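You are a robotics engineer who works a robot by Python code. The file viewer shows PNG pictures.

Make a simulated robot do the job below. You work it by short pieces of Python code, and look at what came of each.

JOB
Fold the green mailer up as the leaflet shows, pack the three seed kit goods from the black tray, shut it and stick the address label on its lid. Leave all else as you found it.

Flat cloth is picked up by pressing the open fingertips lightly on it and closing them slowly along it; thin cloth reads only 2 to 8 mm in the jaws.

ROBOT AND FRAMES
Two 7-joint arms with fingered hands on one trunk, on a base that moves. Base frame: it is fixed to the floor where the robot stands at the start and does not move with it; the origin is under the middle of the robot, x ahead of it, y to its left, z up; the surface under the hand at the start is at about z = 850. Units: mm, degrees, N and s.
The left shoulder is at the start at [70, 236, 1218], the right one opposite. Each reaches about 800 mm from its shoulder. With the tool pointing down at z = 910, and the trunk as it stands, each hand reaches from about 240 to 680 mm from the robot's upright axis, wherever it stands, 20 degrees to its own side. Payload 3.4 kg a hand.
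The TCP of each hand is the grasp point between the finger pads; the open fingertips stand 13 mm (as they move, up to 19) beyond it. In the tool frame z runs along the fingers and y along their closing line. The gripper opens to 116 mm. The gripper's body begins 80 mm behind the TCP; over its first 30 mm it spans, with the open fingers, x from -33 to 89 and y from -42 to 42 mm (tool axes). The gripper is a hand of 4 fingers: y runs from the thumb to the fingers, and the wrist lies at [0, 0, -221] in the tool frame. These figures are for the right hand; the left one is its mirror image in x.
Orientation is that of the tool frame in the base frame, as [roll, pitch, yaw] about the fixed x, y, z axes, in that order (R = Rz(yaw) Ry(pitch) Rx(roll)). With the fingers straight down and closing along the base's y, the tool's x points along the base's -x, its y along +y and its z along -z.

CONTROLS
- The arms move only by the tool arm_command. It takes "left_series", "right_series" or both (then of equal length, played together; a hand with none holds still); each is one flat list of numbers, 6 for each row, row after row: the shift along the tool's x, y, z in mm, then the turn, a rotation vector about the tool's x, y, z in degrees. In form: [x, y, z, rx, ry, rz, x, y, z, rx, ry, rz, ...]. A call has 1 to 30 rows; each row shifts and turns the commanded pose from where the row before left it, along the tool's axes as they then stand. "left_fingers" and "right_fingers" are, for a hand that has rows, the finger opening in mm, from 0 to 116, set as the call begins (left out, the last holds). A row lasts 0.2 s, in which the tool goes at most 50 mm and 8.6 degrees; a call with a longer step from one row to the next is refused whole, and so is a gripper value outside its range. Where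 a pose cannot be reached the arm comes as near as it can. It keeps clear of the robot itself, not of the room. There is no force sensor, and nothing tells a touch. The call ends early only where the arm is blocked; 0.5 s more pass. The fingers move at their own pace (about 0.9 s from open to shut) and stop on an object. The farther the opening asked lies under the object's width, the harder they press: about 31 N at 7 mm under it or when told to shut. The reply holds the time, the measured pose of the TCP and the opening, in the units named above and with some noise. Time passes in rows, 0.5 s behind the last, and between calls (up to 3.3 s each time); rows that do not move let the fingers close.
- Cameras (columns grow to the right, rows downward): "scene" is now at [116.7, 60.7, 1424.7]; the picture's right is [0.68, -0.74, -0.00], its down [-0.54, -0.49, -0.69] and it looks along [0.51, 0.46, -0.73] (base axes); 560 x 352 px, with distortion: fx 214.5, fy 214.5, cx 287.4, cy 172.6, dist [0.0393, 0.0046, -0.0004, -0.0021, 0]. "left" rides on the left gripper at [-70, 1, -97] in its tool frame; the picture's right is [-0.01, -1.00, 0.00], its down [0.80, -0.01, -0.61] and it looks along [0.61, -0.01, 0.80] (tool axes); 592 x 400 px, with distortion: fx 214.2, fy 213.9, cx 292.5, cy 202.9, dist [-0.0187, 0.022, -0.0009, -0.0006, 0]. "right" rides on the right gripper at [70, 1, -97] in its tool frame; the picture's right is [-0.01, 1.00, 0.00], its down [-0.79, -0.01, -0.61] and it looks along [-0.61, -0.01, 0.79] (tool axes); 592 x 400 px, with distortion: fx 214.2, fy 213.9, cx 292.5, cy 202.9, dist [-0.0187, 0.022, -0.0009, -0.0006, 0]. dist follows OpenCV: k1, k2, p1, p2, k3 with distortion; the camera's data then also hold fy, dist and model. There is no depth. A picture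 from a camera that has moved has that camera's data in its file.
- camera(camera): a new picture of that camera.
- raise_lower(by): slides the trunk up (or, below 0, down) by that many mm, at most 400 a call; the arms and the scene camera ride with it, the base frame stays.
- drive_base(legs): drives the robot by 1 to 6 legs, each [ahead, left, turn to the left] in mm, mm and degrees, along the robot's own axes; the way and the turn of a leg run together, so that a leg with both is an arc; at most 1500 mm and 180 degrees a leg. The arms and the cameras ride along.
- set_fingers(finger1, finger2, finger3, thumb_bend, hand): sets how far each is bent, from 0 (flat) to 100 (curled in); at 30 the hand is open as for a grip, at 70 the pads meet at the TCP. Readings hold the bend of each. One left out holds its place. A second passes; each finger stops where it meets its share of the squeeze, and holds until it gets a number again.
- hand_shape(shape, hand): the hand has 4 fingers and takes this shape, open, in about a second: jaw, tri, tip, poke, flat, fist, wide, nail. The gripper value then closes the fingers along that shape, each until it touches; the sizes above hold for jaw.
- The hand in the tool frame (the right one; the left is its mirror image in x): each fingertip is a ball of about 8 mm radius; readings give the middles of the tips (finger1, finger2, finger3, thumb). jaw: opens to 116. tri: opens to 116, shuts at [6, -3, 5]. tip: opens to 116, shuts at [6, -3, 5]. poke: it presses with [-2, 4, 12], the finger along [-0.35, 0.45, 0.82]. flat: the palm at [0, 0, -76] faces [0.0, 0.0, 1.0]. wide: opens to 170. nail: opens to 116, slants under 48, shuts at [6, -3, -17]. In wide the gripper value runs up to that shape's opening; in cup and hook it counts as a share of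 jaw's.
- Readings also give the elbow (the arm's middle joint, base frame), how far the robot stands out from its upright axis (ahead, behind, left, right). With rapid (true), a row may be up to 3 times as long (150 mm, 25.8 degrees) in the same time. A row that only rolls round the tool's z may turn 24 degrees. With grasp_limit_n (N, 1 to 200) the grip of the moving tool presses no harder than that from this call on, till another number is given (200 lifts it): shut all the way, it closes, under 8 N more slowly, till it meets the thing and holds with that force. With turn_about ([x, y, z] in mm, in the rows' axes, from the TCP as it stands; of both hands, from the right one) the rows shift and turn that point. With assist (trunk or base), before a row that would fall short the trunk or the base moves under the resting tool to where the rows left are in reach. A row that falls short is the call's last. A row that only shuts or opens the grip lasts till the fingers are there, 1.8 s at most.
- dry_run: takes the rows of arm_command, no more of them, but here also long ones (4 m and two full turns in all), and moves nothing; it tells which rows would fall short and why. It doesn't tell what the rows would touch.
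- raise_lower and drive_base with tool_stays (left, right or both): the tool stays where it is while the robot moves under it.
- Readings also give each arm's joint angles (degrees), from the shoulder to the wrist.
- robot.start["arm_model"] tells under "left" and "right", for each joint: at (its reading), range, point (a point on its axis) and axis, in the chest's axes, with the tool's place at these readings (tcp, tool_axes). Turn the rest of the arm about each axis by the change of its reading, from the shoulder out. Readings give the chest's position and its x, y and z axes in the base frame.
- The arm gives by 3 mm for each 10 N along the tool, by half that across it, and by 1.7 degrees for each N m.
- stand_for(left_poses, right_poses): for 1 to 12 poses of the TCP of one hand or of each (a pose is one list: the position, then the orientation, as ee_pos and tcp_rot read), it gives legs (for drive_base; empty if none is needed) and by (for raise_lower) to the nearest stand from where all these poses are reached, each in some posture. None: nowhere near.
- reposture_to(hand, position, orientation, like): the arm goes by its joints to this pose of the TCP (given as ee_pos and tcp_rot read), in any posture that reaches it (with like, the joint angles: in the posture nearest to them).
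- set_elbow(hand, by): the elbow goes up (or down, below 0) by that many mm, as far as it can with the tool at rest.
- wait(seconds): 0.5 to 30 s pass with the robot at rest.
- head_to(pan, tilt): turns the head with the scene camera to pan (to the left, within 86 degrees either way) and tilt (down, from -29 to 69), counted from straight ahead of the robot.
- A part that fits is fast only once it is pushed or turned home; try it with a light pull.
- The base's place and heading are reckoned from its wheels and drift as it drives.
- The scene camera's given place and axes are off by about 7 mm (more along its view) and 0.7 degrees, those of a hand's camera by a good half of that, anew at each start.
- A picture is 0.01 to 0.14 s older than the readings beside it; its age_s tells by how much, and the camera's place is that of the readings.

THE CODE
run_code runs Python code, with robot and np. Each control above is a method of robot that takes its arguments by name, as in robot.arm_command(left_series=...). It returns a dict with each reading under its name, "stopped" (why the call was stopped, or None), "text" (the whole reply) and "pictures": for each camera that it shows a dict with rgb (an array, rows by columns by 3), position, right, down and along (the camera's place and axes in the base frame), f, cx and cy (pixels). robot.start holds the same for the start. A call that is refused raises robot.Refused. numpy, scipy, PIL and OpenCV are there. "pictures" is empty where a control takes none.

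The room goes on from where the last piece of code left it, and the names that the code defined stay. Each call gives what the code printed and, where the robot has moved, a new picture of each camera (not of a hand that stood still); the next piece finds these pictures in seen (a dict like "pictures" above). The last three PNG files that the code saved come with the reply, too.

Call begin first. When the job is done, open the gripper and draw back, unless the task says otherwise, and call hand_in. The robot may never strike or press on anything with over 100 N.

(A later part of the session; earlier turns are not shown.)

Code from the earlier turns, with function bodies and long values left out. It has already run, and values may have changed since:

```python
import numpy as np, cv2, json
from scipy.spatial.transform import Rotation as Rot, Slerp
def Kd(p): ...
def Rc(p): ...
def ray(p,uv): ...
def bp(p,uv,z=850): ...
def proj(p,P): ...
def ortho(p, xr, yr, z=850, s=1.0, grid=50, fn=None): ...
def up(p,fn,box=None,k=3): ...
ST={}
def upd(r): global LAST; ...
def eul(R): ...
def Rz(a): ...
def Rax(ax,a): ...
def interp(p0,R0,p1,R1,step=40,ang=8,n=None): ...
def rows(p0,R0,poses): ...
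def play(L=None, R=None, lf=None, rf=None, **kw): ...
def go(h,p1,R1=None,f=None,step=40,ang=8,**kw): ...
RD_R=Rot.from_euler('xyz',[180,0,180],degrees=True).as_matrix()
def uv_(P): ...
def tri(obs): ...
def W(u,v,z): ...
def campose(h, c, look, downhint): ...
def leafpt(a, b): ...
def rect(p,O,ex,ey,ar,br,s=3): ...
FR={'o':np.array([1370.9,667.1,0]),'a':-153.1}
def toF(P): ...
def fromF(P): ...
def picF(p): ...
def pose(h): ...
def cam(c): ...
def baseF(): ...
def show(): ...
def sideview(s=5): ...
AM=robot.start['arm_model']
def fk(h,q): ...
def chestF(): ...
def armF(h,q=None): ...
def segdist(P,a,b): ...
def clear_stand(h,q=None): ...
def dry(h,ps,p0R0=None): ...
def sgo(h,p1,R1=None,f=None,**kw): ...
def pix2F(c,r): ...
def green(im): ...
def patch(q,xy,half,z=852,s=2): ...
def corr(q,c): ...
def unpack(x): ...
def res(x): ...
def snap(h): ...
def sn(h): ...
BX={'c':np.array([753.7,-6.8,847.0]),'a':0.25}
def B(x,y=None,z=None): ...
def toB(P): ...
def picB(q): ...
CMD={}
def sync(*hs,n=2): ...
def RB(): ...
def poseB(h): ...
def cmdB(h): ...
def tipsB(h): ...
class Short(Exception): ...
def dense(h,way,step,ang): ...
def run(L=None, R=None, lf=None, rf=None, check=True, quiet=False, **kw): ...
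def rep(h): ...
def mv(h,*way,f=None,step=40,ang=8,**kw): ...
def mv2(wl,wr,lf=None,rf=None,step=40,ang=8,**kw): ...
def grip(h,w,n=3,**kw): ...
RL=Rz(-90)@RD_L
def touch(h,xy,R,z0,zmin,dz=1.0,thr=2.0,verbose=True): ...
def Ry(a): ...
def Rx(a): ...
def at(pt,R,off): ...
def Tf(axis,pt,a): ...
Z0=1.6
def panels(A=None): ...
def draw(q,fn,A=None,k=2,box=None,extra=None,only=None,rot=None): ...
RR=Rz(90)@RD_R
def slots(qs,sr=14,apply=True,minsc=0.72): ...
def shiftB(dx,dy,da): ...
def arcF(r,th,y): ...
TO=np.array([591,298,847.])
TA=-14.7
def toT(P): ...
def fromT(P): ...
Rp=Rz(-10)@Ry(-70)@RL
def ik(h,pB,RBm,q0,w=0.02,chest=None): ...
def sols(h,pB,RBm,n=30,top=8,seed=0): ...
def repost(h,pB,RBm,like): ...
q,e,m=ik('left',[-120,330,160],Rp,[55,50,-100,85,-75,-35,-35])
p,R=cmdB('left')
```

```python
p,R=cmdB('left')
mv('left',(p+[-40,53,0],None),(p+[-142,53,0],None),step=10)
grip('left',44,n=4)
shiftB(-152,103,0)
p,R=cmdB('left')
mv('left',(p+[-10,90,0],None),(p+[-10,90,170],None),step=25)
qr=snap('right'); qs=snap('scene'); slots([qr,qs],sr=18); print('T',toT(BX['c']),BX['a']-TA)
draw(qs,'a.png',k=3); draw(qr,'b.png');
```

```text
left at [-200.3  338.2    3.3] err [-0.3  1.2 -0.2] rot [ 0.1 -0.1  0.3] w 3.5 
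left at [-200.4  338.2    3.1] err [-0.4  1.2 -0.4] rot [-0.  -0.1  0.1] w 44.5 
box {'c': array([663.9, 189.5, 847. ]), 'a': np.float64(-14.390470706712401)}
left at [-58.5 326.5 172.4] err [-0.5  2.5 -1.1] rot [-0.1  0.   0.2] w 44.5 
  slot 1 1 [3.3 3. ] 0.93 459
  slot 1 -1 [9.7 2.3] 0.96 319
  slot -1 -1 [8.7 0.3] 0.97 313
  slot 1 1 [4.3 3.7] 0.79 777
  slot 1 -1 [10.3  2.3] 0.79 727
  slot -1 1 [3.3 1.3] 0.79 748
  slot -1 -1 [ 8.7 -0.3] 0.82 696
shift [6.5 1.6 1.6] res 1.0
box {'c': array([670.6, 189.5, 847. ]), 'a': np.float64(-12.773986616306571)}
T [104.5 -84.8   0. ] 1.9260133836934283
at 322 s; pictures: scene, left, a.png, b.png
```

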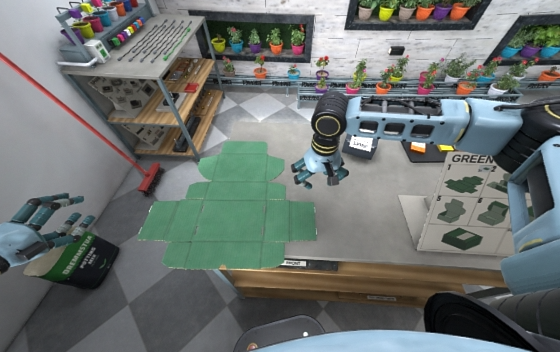

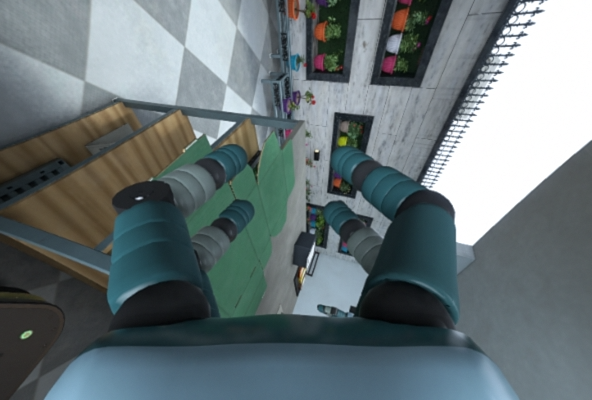

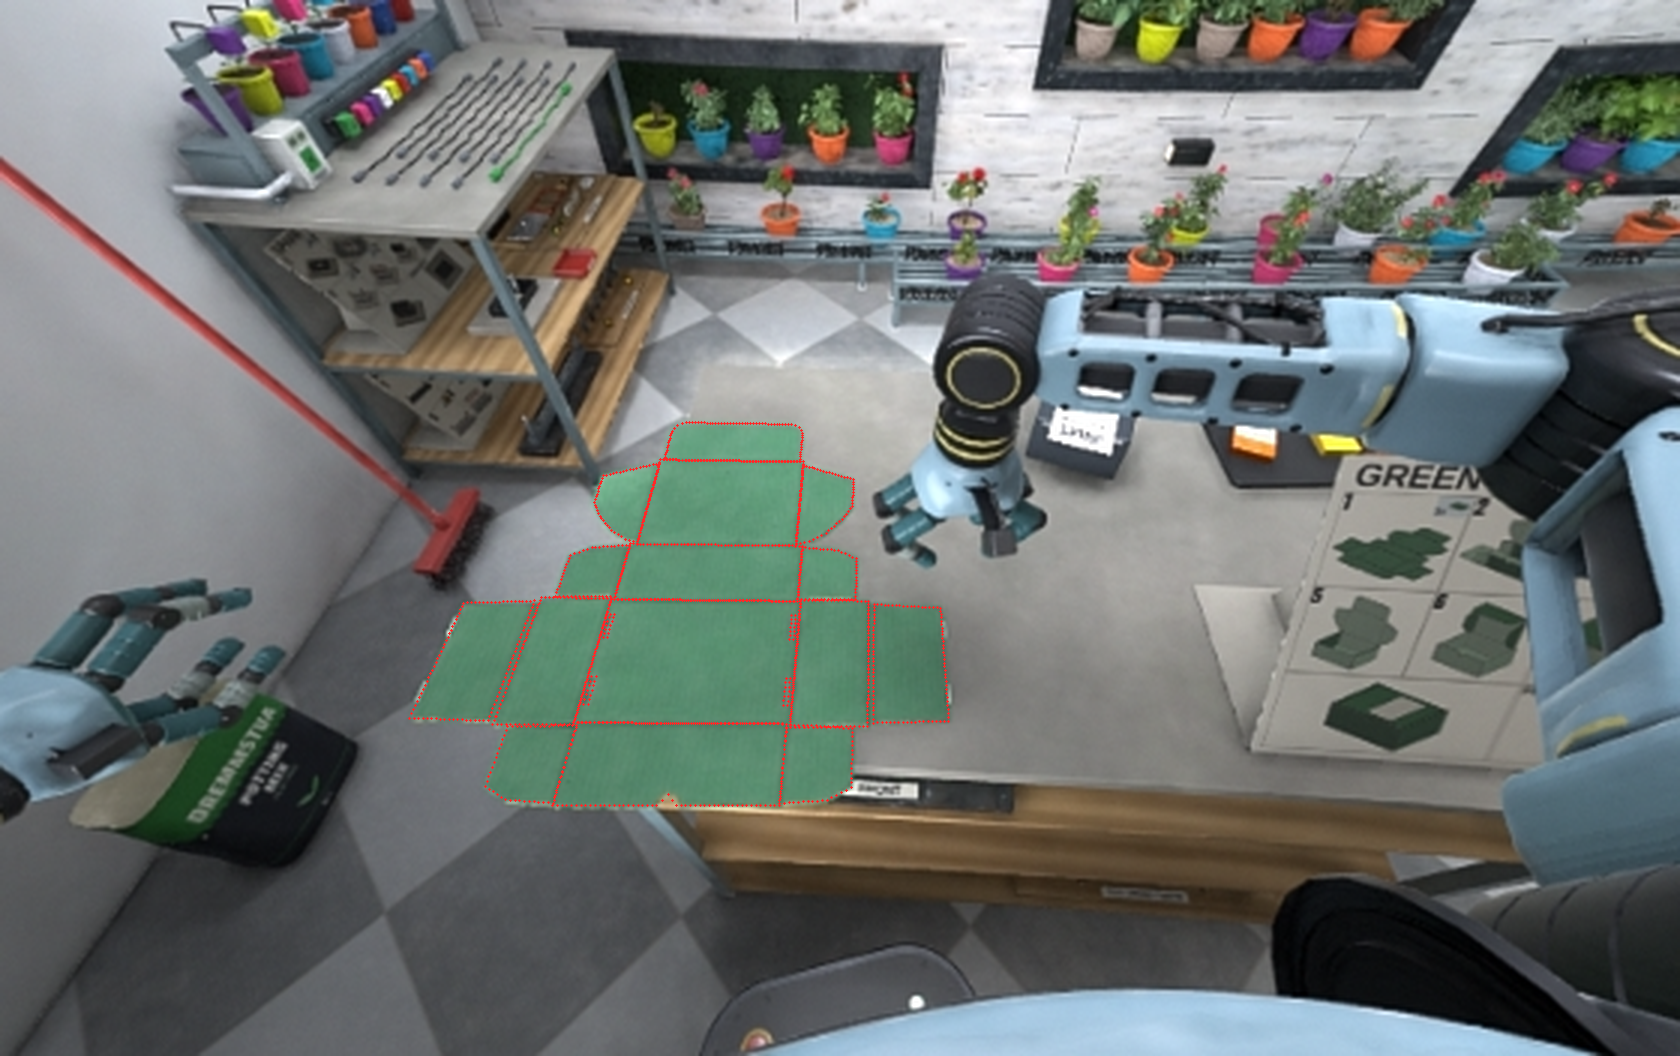

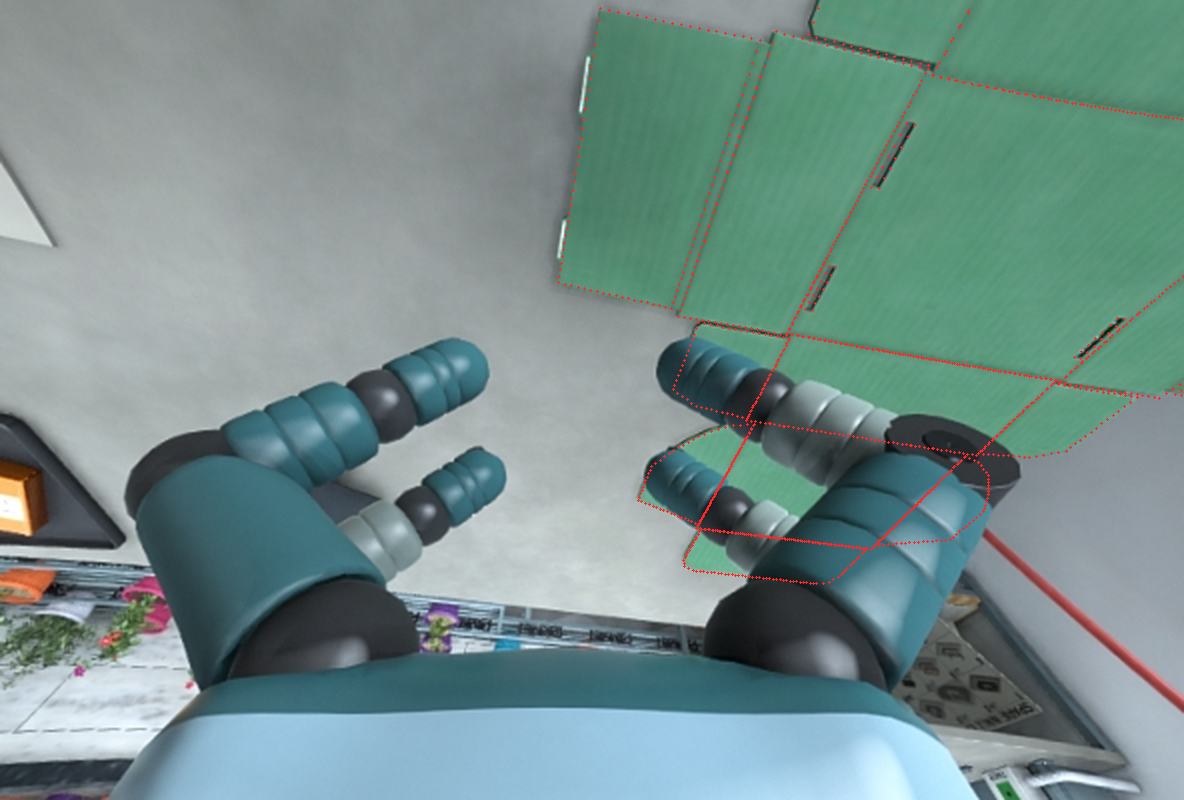

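```python
def drive_to(pB,headB):
    b,hd=baseF(); t=B(pB[0],pB[1],0)[:2]; d=Rz(hd)[:2,:2].T@(t-b); da=(BX['a']+headB-hd+180)%360-180
    legs=[[float(d[0]),float(d[1]),0]]
    if abs(da)>0.5: legs.append([0,0,float(da)])
    r=upd(robot.drive_base(legs=legs)); sync('left','right'); b,hd=baseF(); print('base in B',toB([*b,847])[:2],hd-BX['a'])
mv('left',([-60,300,260],None))
drive_to([-405,0],0)
upd(robot.head_to(pan=0,tilt=60))
print(cmdB('left')[0],cmdB('right')[0])
q,e,m=ik('left',[-60,200,220],RL,[95,50,-95,110,-80,85,60]); print(q,e,m)
repost('left',[-60,200,220],RL,q)
upd(robot.hand_shape(shape='jaw',hand='right'))
mv('right',([-20,-150,170],RR))
ql,qr,qs=snap('left'),snap('right'),snap('scene'); slots([ql,qr],sr=18)
draw(qs,'a.png',k=3); 
```

```text
left at [-60.4 300.5 258.6] err [-0.4  0.5 -1.4] rot [ 0.  -0.   0.2] w 44.5 
base in B [-404.9    0.4] -0.32601338369342336
[ 68.9 386.7 258. ] [  35.1 -179.4  170.9]
[ 98.1  65.6 -97.5 134.1 -87.7  87.5  68.5] 0.010298872090462523 9.889336709464061
left [ 654.6  399.3 1066.9] [ 179.7   -0.1 -102.7] 45.0 [89.7, 66.0, -90.8, 134.8, -90.7, 89.2, 69.0] elbow [ 582.3  693.5 1294.6]
right [ 665.2    7.1 1017.1] [180.    0.2 165.2] 46.3 [87.2, 49.7, -96.5, 110.3, 85.0, -82.4, -27.2] elbow [ 438.4 -196.2 1279.8]
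base (array([275.9, 279.4]), -13.099999999999994) chest [ 277.1  279.  1294.9] t 330.9
right at [ -20.2 -150.8  170.1] err [-0.2 -0.8  0.1] rot [-0.  -0.  -0.3] w 115.7 stand 201
  slot 1 -1 [-2.  -3.7] 0.76 495
  slot -1 1 [-2.7 -1.3] 0.93 357
  slot -1 -1 [-3.3 -3.7] 0.76 487
  slot 1 1 [-2. -2.] 0.83 424
  slot 1 -1 [-4.  11.7] 1.0 298
  slot -1 1 [-2.7 -1.7] 0.79 420
  slot -1 -1 [-3.3 -2.7] 0.95 292
shift [-2.9 -2.2 -0.2] res 13.9
box {'c': array([667.4, 188. , 847. ]), 'a': np.float64(-12.960628840452662)}
at 335 s; pictures: scene, right, left, a.png
```

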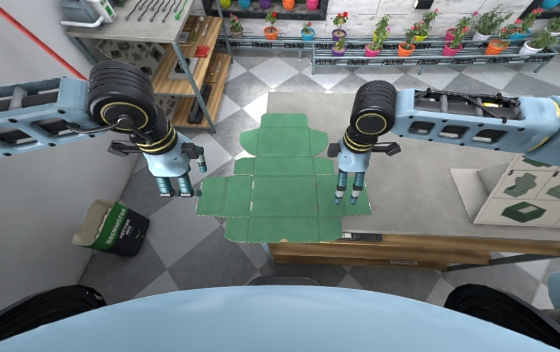

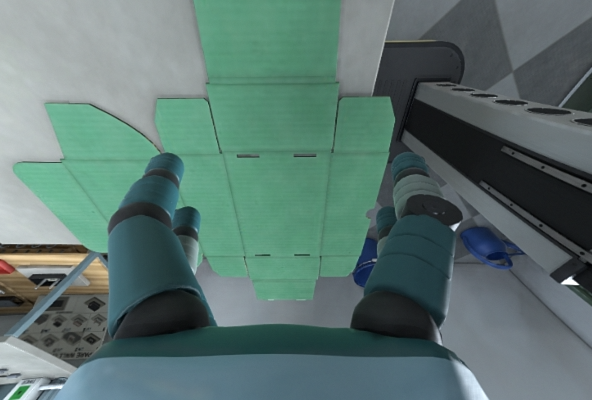

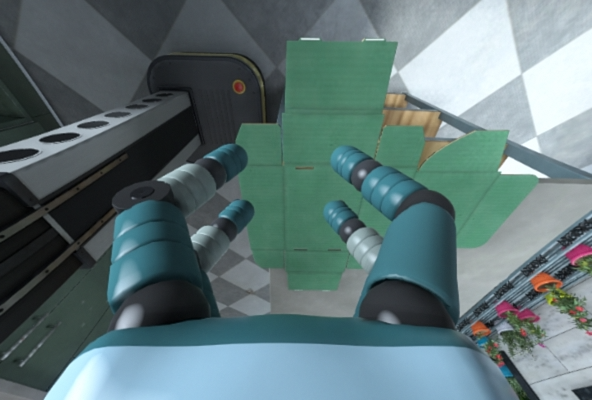

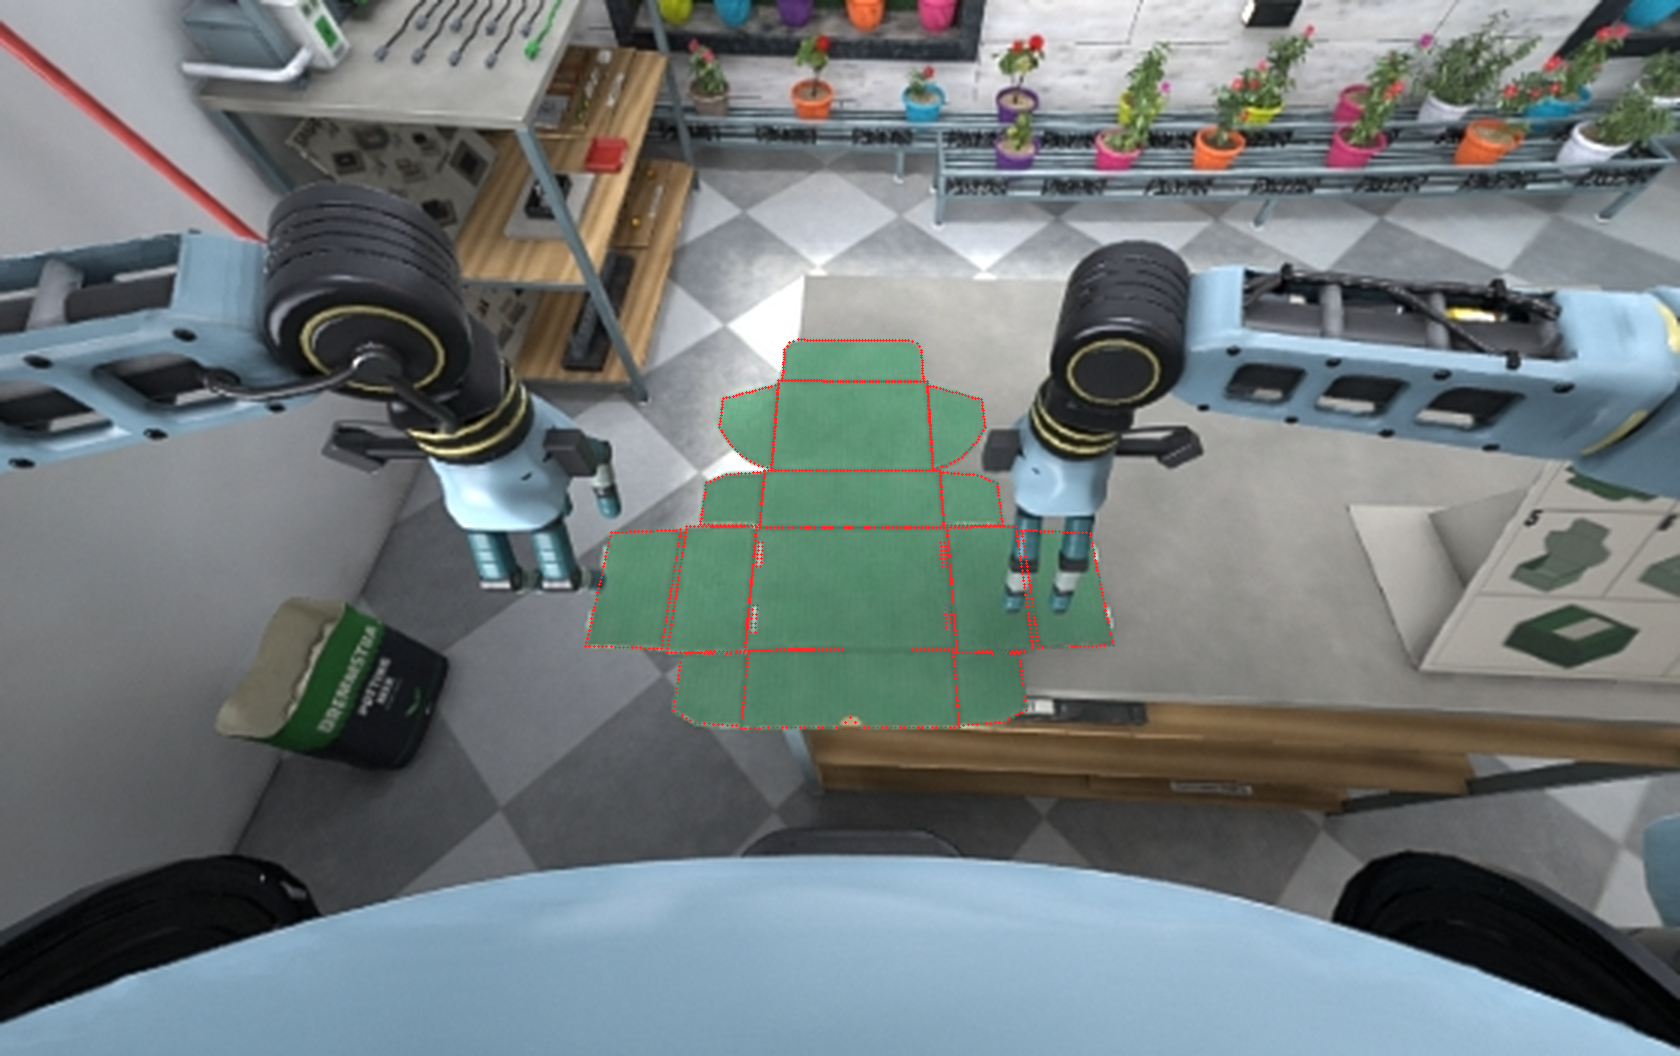

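```python
TO=TO+np.array([-3,-2,0])
def midjoint(t,sgn):
    b=np.array([27.,-76]); d=np.array([t[1]*sgn,t[2]])-b; D=min(np.linalg.norm(d),92); u=d/np.linalg.norm(d)
    a=(45.6**2-46.5**2+D*D)/(2*D); hh=np.sqrt(max(45.6**2-a*a,0)); m=b+a*u+hh*np.array([u[1],-u[0]])
    return np.array([t[0],m[0]*sgn,m[1]])
def handsph(h,tips=None):
    sx=1 if h=='right' else -1; S=[]
    tips=np.array(ST[h+'_fingertips'] if tips is None else tips,float)
    for i,t in enumerate(tips):
        sg=1 if i<2 else -1; b=np.array([t[0],27*sg,-76]); m=midjoint(t,sg); u=(t-m)/np.linalg.norm(t-m)
        for f in np.linspace(0,1,6)[:-1]: S.append((*(b+(m-b)*f),10,10+i))
        for f in np.linspace(0,1,7)[:-1]: S.append((*(m+(t-m)*f),8.7,20+i))
        S.append((*(t+3*u),8,i))
    for x in(-15,15):
        for y in(-24,0,24):
            for z in(-94,-112): S.append((x,y,z,19,30))
    for z in(-135,-155,-175,-195): S.append((0,0,z,37,31))
    S.append((0,0,-221,55,32))
    for y in(-12,12): S.append((76*sx,y,-101,16,33))
    S.append((50*sx,0,-125,14,33)); S.append((62*sx,0,-140,14,33))
    for z in(-130,-155): S.append((-48*sx,0,z,22,34))
    return np.array(S)
def worldsph(h,pR=None,tips=None):
    p,R=cmdB(h) if pR is None else pR
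    S=handsph(h,tips); S[:,:3]=S[:,:3]@R.T+p; return S
def hh(pl=None,pr=None,tl=None,tr=None):
    a=worldsph('left',pl,tl);b=worldsph('right',pr,tr)
    D=np.linalg.norm(a[:,None,:3]-b[None,:,:3],axis=2)-a[:,None,3]-b[None,:,3]
    i,j=np.unravel_index(D.argmin(),D.shape); return round(D.min()),int(a[i,4]),int(b[j,4])
def polydist(P,poly):
    o=poly[0]; n=np.cross(poly[1]-o,poly[-1]-o); n/=np.linalg.norm(n); e1=(poly[1]-o)/np.linalg.norm(poly[1]-o); e2=np.cross(n,e1)
    p2=np.c_[(poly-o)@e1,(poly-o)@e2].astype(np.float32); Q=np.c_[(P-o)@e1,(P-o)@e2]; d=(P-o)@n
    ip=np.array([max(0,-cv2.pointPolygonTest(p2,(float(a),float(b)),True)) for a,b in Q])
    return np.hypot(ip,d)
def hb(h,pR=None,A=None,tips=None,thr=8):
    S=worldsph(h,pR,tips); out=[]
    for n,poly in panels(A).items():
        if n.startswith('slot'): continue
        d=polydist(S[:,:3],poly)-S[:,3]-0.8
        if d.min()<thr:
            k=d.argmin(); out.append('%s:%.0f(%d)'%(n,d[k],S[k,4]))
            m=S[:,4]>=10
            if S[k,4]<10 and d[m].min()<thr*0.5: kk=np.where(m)[0][d[m].argmin()]; out[-1]+='/%.0f(%d)'%(d[kk],S[kk,4])
    T_=toT(B(S[:,:3])); dx=np.maximum(0,-T_[:,0]); dy=np.maximum(0,T_[:,1]); dz=np.maximum(0,T_[:,2])
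    d=np.sqrt(dx**2+dy**2+dz**2)-S[:,3]
    if d.min()<thr: out.append('table:%.0f(%d)'%(d.min(),S[d.argmin(),4]))
    return ' '.join(out)
def hold(h,xy,R,w,press=6):
    mv(h,([xy[0],xy[1],110],R),f=w); mv(h,([xy[0],xy[1],40],R),quiet=True); sync(h)
    mv(h,([xy[0],xy[1],24],R),([xy[0],xy[1],19.8-press],R),step=8)
hold('right',[-18,-45],RD_R,40)
upd(robot.hand_shape(shape='nail',hand='left')); grip('left',46,n=4)
Rn=Ry(-27)@RL; BALL=np.array([0,25.5,-12.])
def wallpt(r,th,y,off=9.0):
    t=np.radians(th); return np.array([-71.5-r*np.cos(t)-off*np.sin(t),y,Z0-0.8+r*np.sin(t)-off*np.cos(t)])
for th in (0,10,30,60,90,100):
    pr=at(wallpt(56,th,62),Rn,BALL); print(th,pr[0],hh(pr),hb('left',pr,dict(F=th)),'|',hb('right',None,dict(F=th)))
way=[at([-180,62,100],Rn,BALL),at([-172,62,-16],Rn,BALL),at([-129,62,-16],Rn,BALL)]
for w in way: print(hb('left',w))
```

```text
right at [-18.5 -45.9 108.9] err [-0.5 -0.9 -1.1] rot [0.1 0.4 0.1] w 39.2 stand 201
right at [-17.9 -45.1  20.1] err [ 0.1 -0.1  6.3] rot [-0.   0.  -0.4] w 40.1 stand 206
left at [-57.  202.7 220.2] err [2.4 1.  0.1] rot [-0.1 -0.1  0. ] w 46.0 
0 [-99.3  62.   -7.3] (32, 22, 20) base:8(2) F:-5(21) table:7(2) | base:-4(1) table:-2(1)
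10 [-100.    62.     2.5] (34, 22, 20) F:-2(20) | base:-4(1) table:-2(1)
30 [-96.3  62.   21.9] (36, 22, 20) F:1(0)/3(20) | base:-4(1) table:-2(1)
60 [-79.1  62.   45.7] (32, 2, 20) F:0(0) | base:-4(1) table:-2(1)
90 [-52.3  62.   57.7] (30, 2, 10) F:0(0) | base:-4(1) table:-2(1)
100 [-42.5  62.   58.4] (30, 34, 33) F:0(0) | base:-4(1) table:-2(1)

F:-4(2)
base:4(3) F:-4(2)/2(20) table:-1(2)
at 346 s; pictures: scene, right
```

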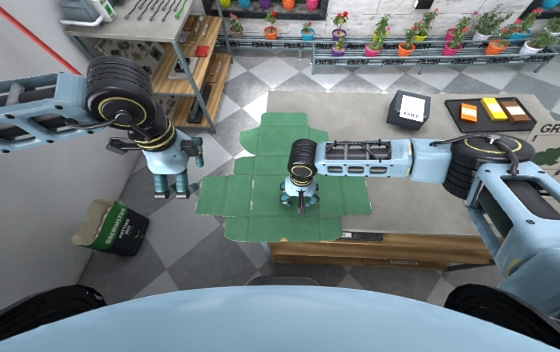

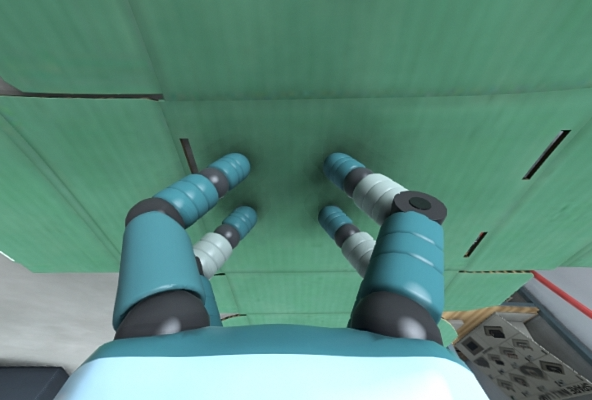

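```python
def Rth(th): return Ry(-np.interp(th,[0,20,70,140],[42,42,22,10]))@RL
way=[at([-185,62,110],Rth(0),BALL),at([-175,62,-12],Rth(0),BALL),at([-127,62,-12],Rth(0),BALL)]
for w in way: print(hb('left',w),hh(w))
for th in (0,10,30,60,90,100):
    pr=at(wallpt(56,th,62),Rth(th),BALL); print(th,pr[0],hh(pr),hb('left',pr,dict(F=th)))
mv('left',*way[:2],step=25); sync('left'); mv('left',way[2],step=10)
draw(snap('left'),'a.png');
```

```text
(73, 2, 33)
 (71, 22, 33)
F:3(20) (45, 22, 20)
0 [-100.5   62.    -0.1] (46, 22, 20) F:-0(20)
10 [-101.2   62.     9.8] (47, 22, 20) F:1(0)/2(20)
30 [-97.   62.   27.2] (43, 22, 20) F:1(0)
60 [-79.1  62.   45.2] (31, 2, 20) F:0(0)
90 [-52.5  62.   53.5] (28, 2, 10) F:0(0)
100 [-42.8  62.   53.4] (20, 34, 32) F:0(0)
Traceback (most recent call last):
  File "code54", line 7, in <module>
    mv('left',*way[:2],step=25); sync('left'); mv('left',way[2],step=10)
    ~~^^^^^^^^^^^^^^^^^^^^^^^^^
  File "code27", line 54, in mv
    return run(L=ps,lf=f,**kw) if h=='left' else run(R=ps,rf=f,**kw)
           ~~~^^^^^^^^^^^^^^^^
  File "code27", line 36, in run
    if 'every row is in reach' not in t: raise Short('dry: '+t[:600])
                                         ^^^^^^^^^^^^^^^^^^^^^^^^^^^^
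Short: dry: left hand would fall short: row 2, 3, 4, 5, 6, 7, 8, 9, 10, 11, 12, 13 (row 2: joint 4 at its end (1 is at the shoulder); short by 11.0 mm and 2.0 degrees; another posture of the arm reaches the last pose; with assist the robot looks for a place from which the rows are in reach)
left fingertips at the last pose, as now bent (base frame): [[1051.0, 160.0, 834.0], [1042.0, 197.0, 834.0], [1001.0, 187.0, 872.0], [1010.0, 150.0, 872.0]]
at 346 s; pictures: scene
```

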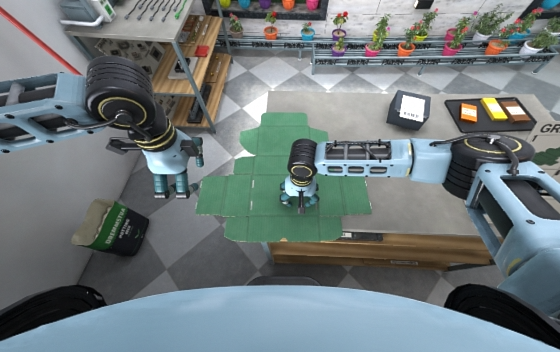

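```python
def tryway(h,way,step=40,ang=8):
    ps=dense(h,way,step,ang); 
    key=[(B(p),RB()@R) for p,R in (ps if len(ps)<=30 else [(np.array(w[0],float),w[1]) for w in way])]
    return robot.dry_run(**{h+'_series':rows(*CMD[h],key)})['text'].split('\n')[0]
w0=[([-55,150,70],RL),([-120,62,60],Ry(-20)@RL),at([-172,62,15],Rth(0),BALL),at([-172,62,-12],Rth(0),BALL)]
print([ (hb('left',w),hh(w)) for w in w0])
print(tryway('left',w0+[way[2]]))
```

```text
[('', (75, 34, 32)), ('', (51, 22, 30)), ('', (61, 22, 33)), ('', (70, 22, 33))]
every row is in reach
at 346 s; pictures: scene
```

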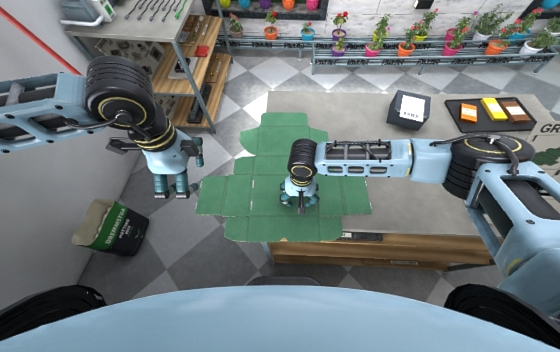

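```python
mv('left',*w0,step=25); sync('left'); mv('left',way[2],step=10); show()
draw(snap('left'),'a.png');
mv('left',*[at(wallpt(56,th,62),Rth(th),BALL) for th in range(0,61,6)],step=10); rep('right')
ql=snap('left');qr=snap('right'); slots([ql,qr],apply=False)
draw(ql,'b.png',dict(F=60));
```

```text
left at [-142.4   61.7   -4.1] err [ 2.6 -0.3 -0.2] rot [-0.  -0.1 -0.2] w 46.0 
left at [-100.6   61.3   -4.9] err [-0.6 -0.7 -1. ] rot [ 0.1 -0.1 -0. ] w 46.0 
left [583.1 270.3 842.1] [-137.9    0.1 -103. ] 46.0 [74.7, 2.7, -143.5, 119.9, -163.3, 91.5, 147.3] elbow [ 645.   431.7 1190.2]
right [640.  148.2 867.1] [-180.    -0.2  166.7] 39.9 [67.1, 24.9, -100.2, 99.2, 65.5, -74.7, -10.1] elbow [ 501.3 -106.  1181.4]
base (array([275.9, 279.4]), -13.099999999999994) chest [ 275.4  279.6 1286. ] t 353.1
left at [-80.2  63.7  44.8] err [-1.1  1.7 -0.4] rot [ 0.2 -0.5 -0. ] w 46.2 
right at [-18.  -44.7  20.1] err [0.  0.3 6.3] rot [ 0.1 -0.1 -0.5] w 39.3 stand 205
  slot 1 1 [4.3 2.3] 0.99 205
  slot -1 1 [3.7 2.7] 0.98 156
  slot 1 1 [3.  0.3] 0.97 222
  slot -1 1 [3. 1.] 0.96 189
  slot -1 -1 [-4.7  2.3] 0.74 141
shift [-0.4  1.4 -2.1] res 2.4
at 356 s; pictures: scene, left, a.png, b.png
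```

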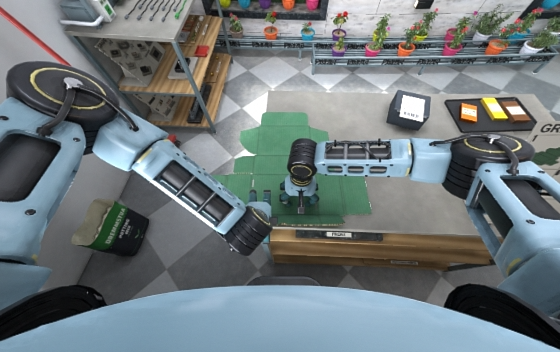

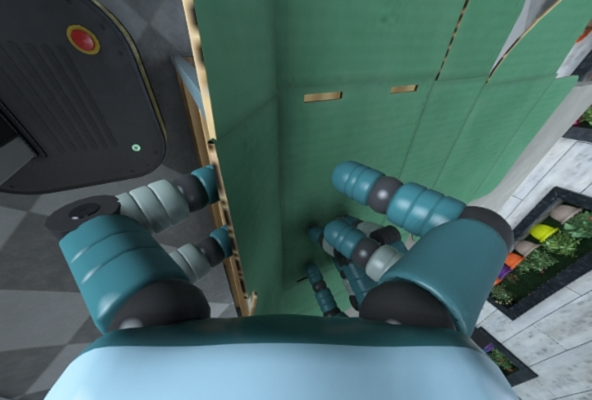

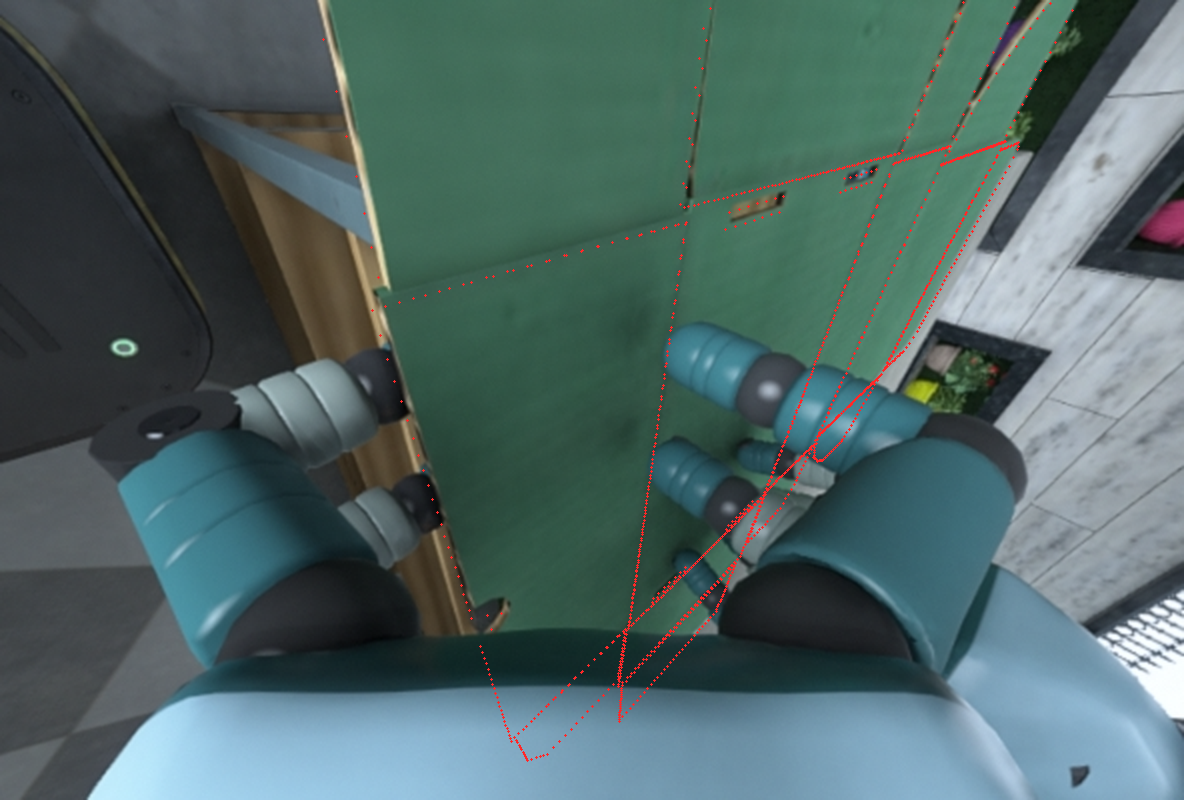

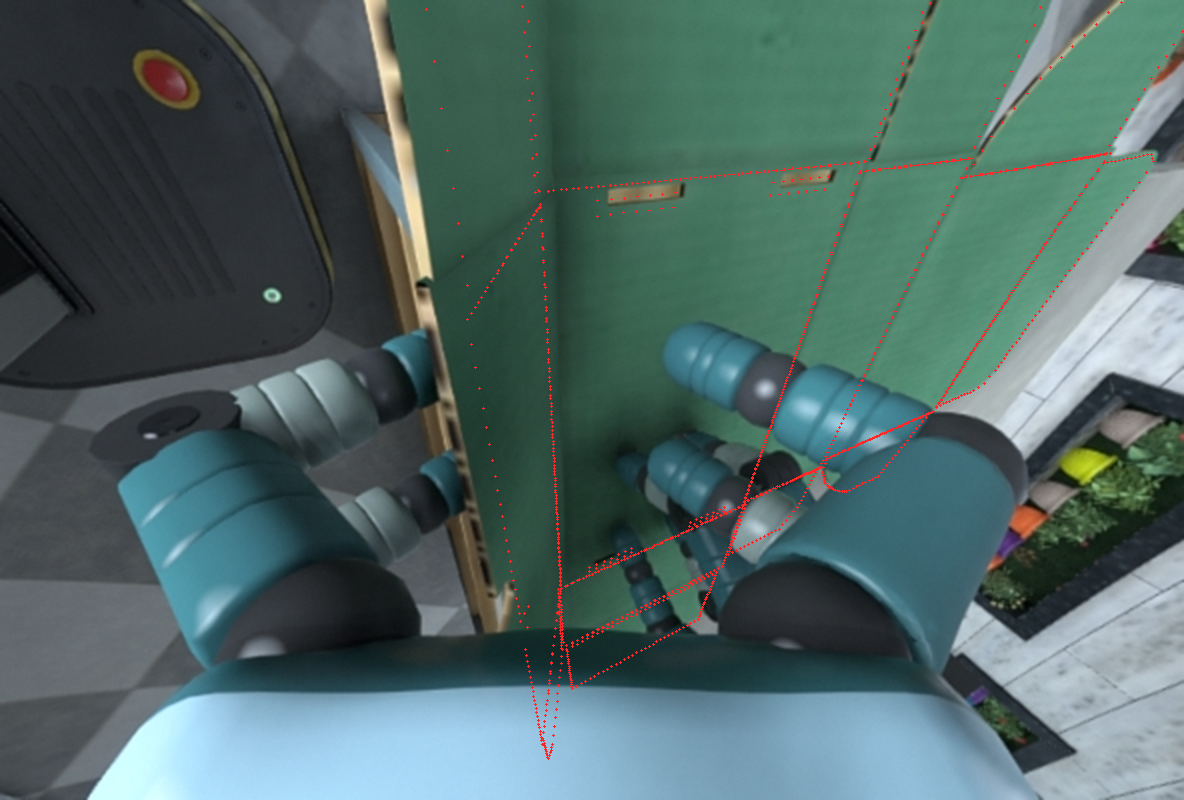

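```python
shiftB(-0.4,1.4,-2.1)
mv('left',*[at(wallpt(56,th,58),Rth(th),BALL) for th in range(60,79,6)],step=10)
ql=snap('left'); up(ql,'c.png',k=1.5); Q1=ql
mv('left',*[at(wallpt(60,th,58),Rth(60),BALL) for th in range(72,9,-10)],step=15)
ql=snap('left');qr=snap('right'); slots([ql,qr],minsc=0.85)
def fitang(name,pt,obs,A=None,rng=(-20,200)):
    # pt=(panel,vertex index); obs=[(pic,uv)]
    best=[]
    for a in np.arange(*rng,0.5):
        P=B(panels({**(A or {}),name:a})[pt[0]][pt[1]])
        best.append((sum(np.linalg.norm(proj(q,P)[0]-uv) for q,uv in obs),a))
    e,a=min(best); print(name,a,'px err',round(e,1)); return a
draw(ql,'a.png',dict(F=30)); draw(snap('scene'),'b.png',dict(F=30),k=4,box=(170,100,400,270));
```

```text
box {'c': array([667.3, 189.5, 847. ]), 'a': np.float64(-15.060628840452662)}
left at [-63.5  58.   52.2] err [ 0.3 -0.   0.7] rot [ 0.  -0.1  0.2] w 45.7 
left at [-102.9   57.5    7.2] err [ 1.  -0.5  2.3] rot [0.1 0.  0.2] w 45.7 
too few
at 360 s; pictures: scene, left, c.png, a.png, b.png
```

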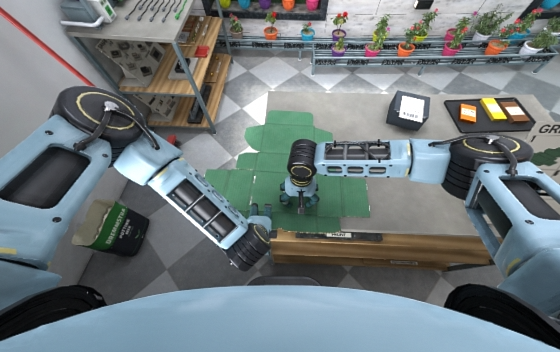

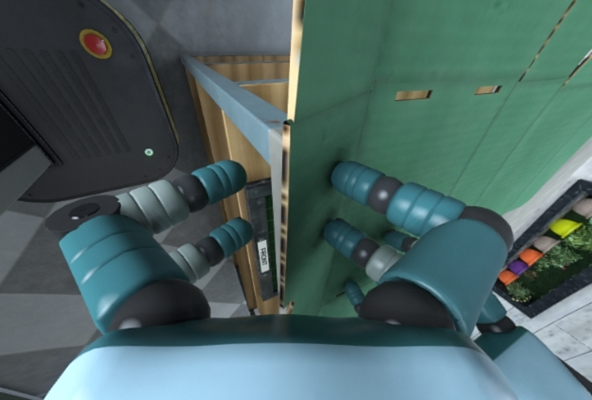

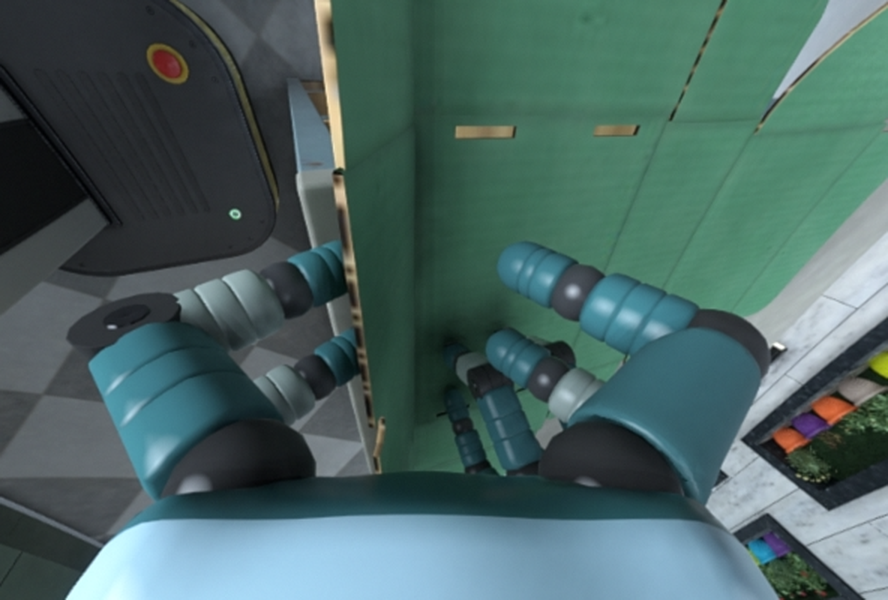

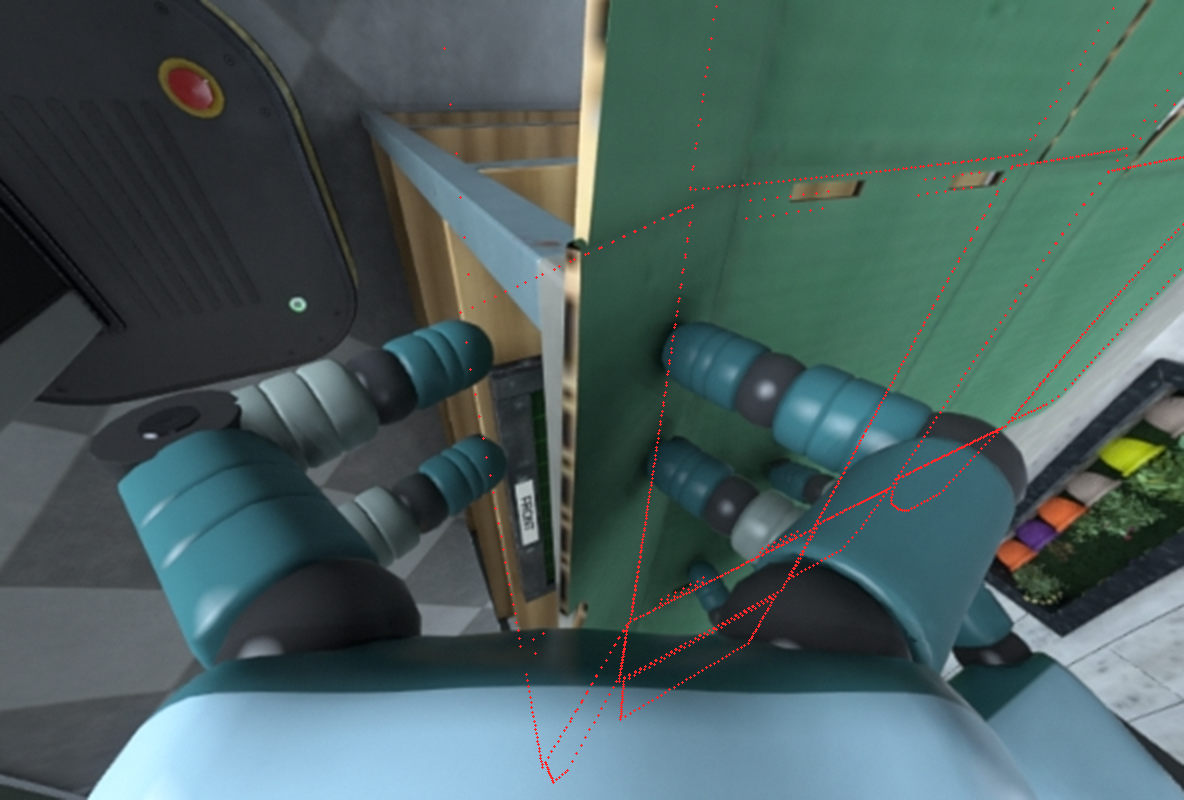

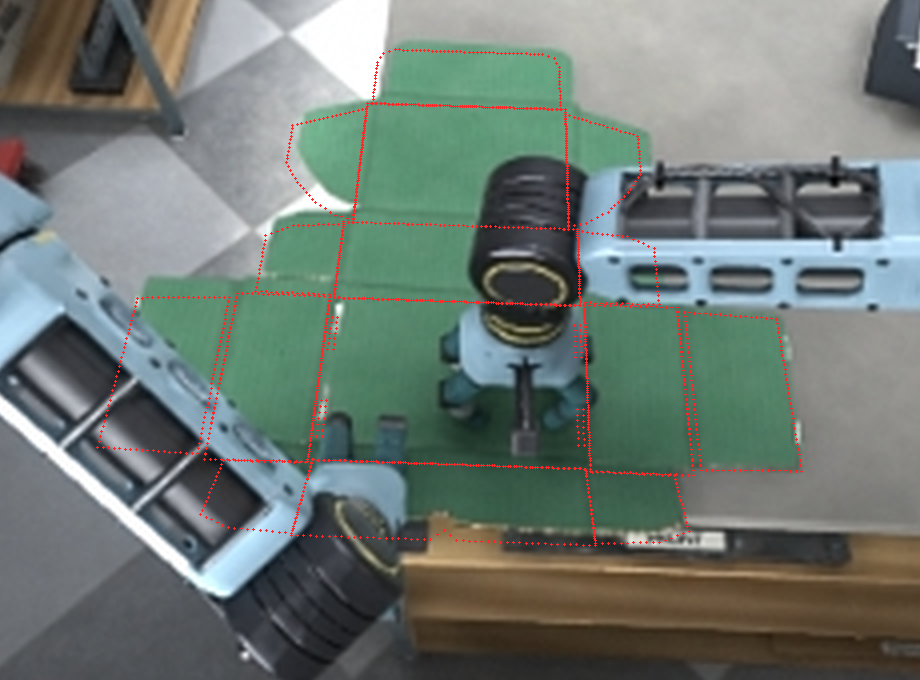

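```python
p,R=cmdB('left')
mv('left',(p+[0,0,18],None),(p+[-25,0,70],None),([-80,150,110],RL),step=15)
mv('right',(cmdB('right')[0]+[0,0,60],None),([10,-120,110],RR),f=100)
ql=snap('left');qr=snap('right'); slots([ql,qr],sr=22,minsc=0.8)
draw(ql,'a.png',dict(F=45)); draw(qr,'b.png',dict(F=45));
```

```text
left at [-81.4 150.6 109.8] err [-1.4  0.6 -0.2] rot [-0.3 -0.3  0.2] w 45.7 
right at [   9.9 -120.6  110.2] err [-0.1 -0.6  0.2] rot [ 0.2  0.1 -0. ] w 99.9 stand 189
  slot -1 -1 [4.7 1.7] 0.8 382
  slot 1 1 [16.3 -1.7] 0.85 362
  slot 1 -1 [ 8.7 -2.7] 0.95 228
  slot -1 1 [15.   1.3] 0.81 363
  slot -1 -1 [7.7 0. ] 0.95 230
shift [11.6 -0.5 -2.3] res 2.8
box {'c': array([678.3, 185.9, 847. ]), 'a': np.float64(-17.385861667417608)}
at 366 s; pictures: scene, right, left, a.png, b.png
```

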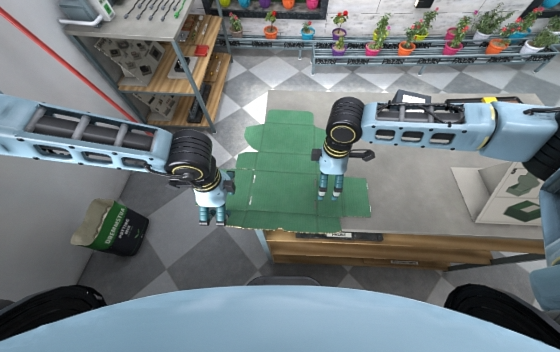

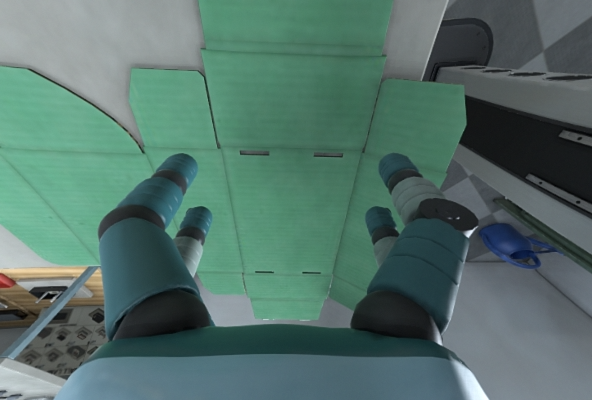

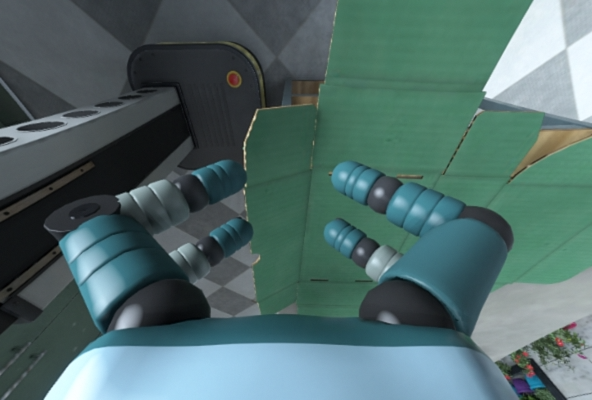

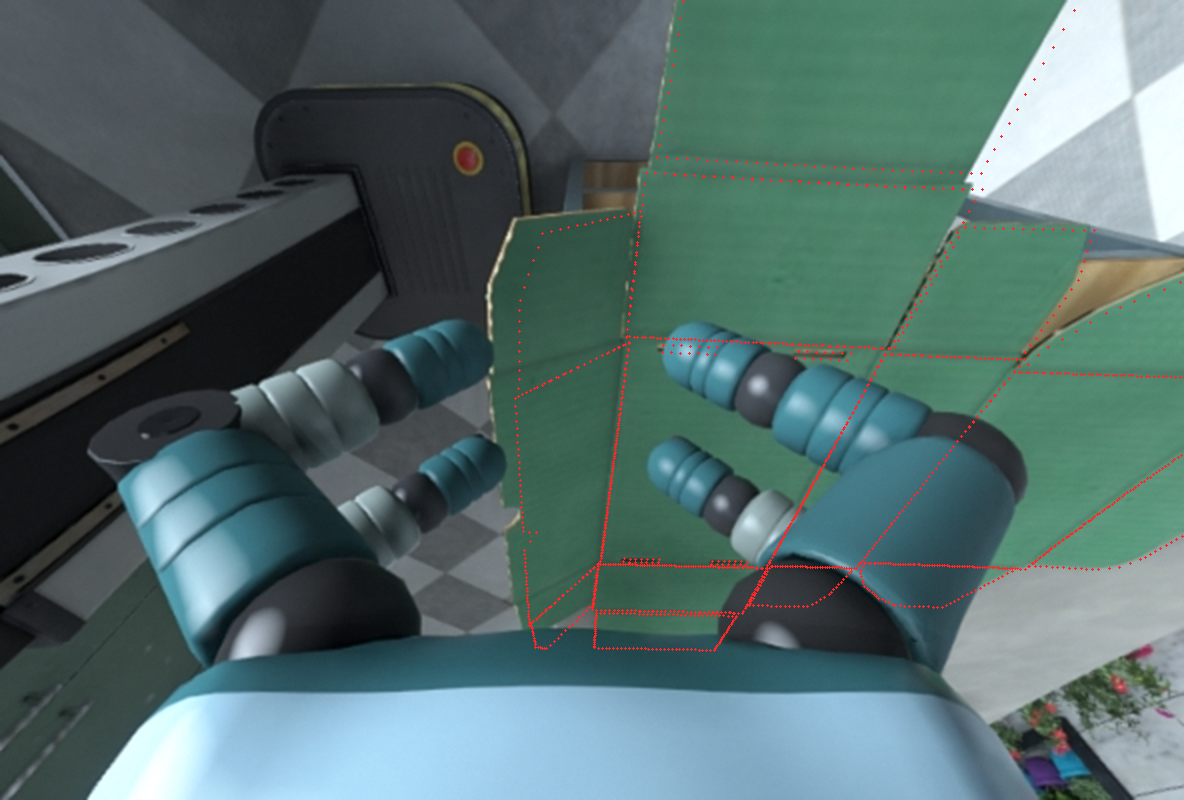

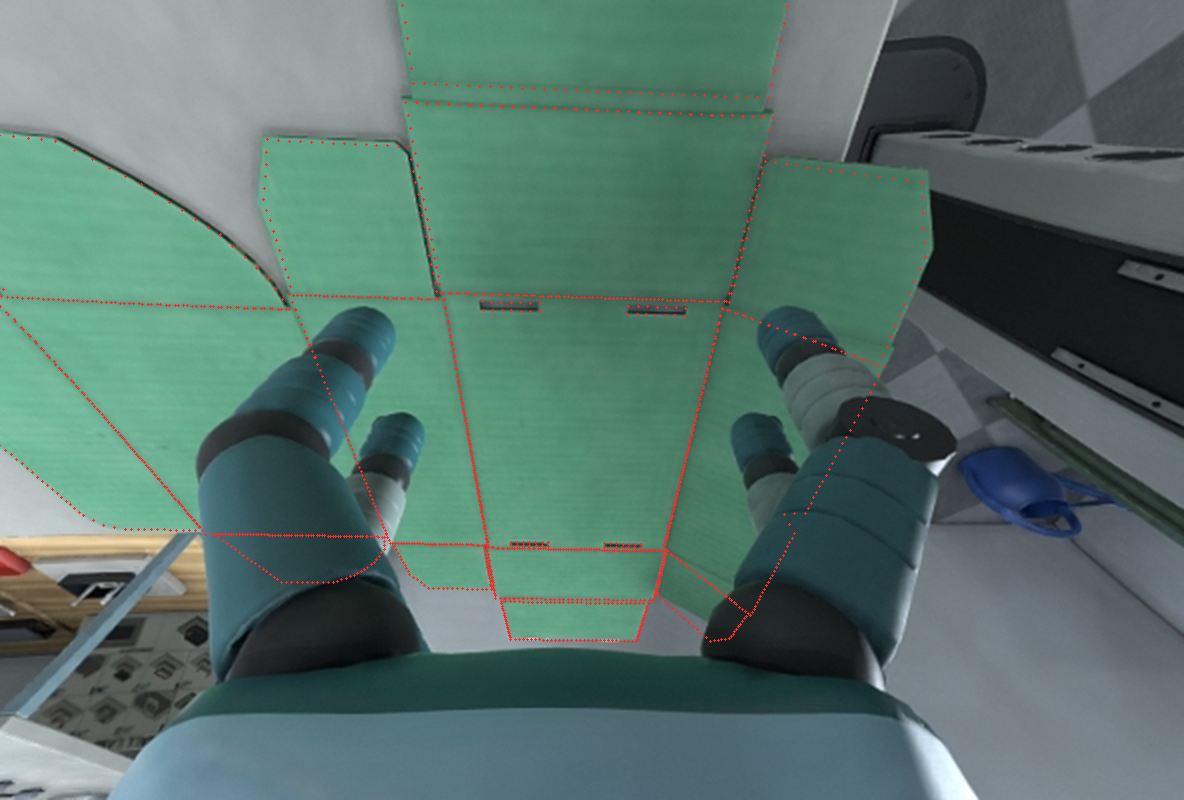

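```python
hold('right',[18,-38],RD_R,70,press=9)
def Rth(th): return Ry(-np.interp(th,[0,20,70,140],[42,42,25,22]))@RL
for th in (30,60,90,105,120,130):
    pr=at(wallpt(56,th,68),Rth(th),BALL); print(th,pr[0],hh(pr),hb('left',pr,dict(F=th)),'|',hb('right',None,dict(F=th)))
w0=[([-120,68,100],Ry(-15)@RL),at(wallpt(92,42,68),Rth(30),BALL),at(wallpt(88,27,68),Rth(30),BALL),at(wallpt(58,27,68),Rth(30),BALL)]
print([(hb('left',w,dict(F=35)),hh(w)) for w in w0]); print(tryway('left',w0))
```

```text
right at [ 18.8 -37.1 109.7] err [ 0.8  0.9 -0.3] rot [ 0.1 -0.1 -0.3] w 69.5 stand 212
right at [ 18.8 -36.   18.8] err [0.8 2.  8. ] rot [ 0.  -0.  -0.1] w 69.3 stand 222
30 [-97.1  68.   27.5] (54, 22, 33) F:1(1) | base:-8(2)/1(22) table:-6(2)
60 [-79.2  68.   46.4] (49, 12, 33) F:1(1) | base:-8(2)/1(22) table:-6(2)
90 [-52.3  68.   56.3] (34, 2, 10) F:1(1) | base:-8(2)/1(22) table:-6(2)
105 [-37.5  68.   56.4] (27, 2, 10) F:0(1) | base:-8(2)/1(22) table:-6(2)
120 [-23.1  68.   52.6] (21, 2, 20) F:0(1) | base:-8(2)/1(22) table:-6(2)
130 [-14.2  68.   48.1] (19, 2, 20) F:0(1) | base:-8(2)/1(22) table:-6(2)
[('', (59, 22, 33)), ('F:7(1)', (63, 22, 33)), ('', (65, 22, 33)), ('', (55, 22, 33))]
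every row is in reach
at 373 s; pictures: scene, right
```

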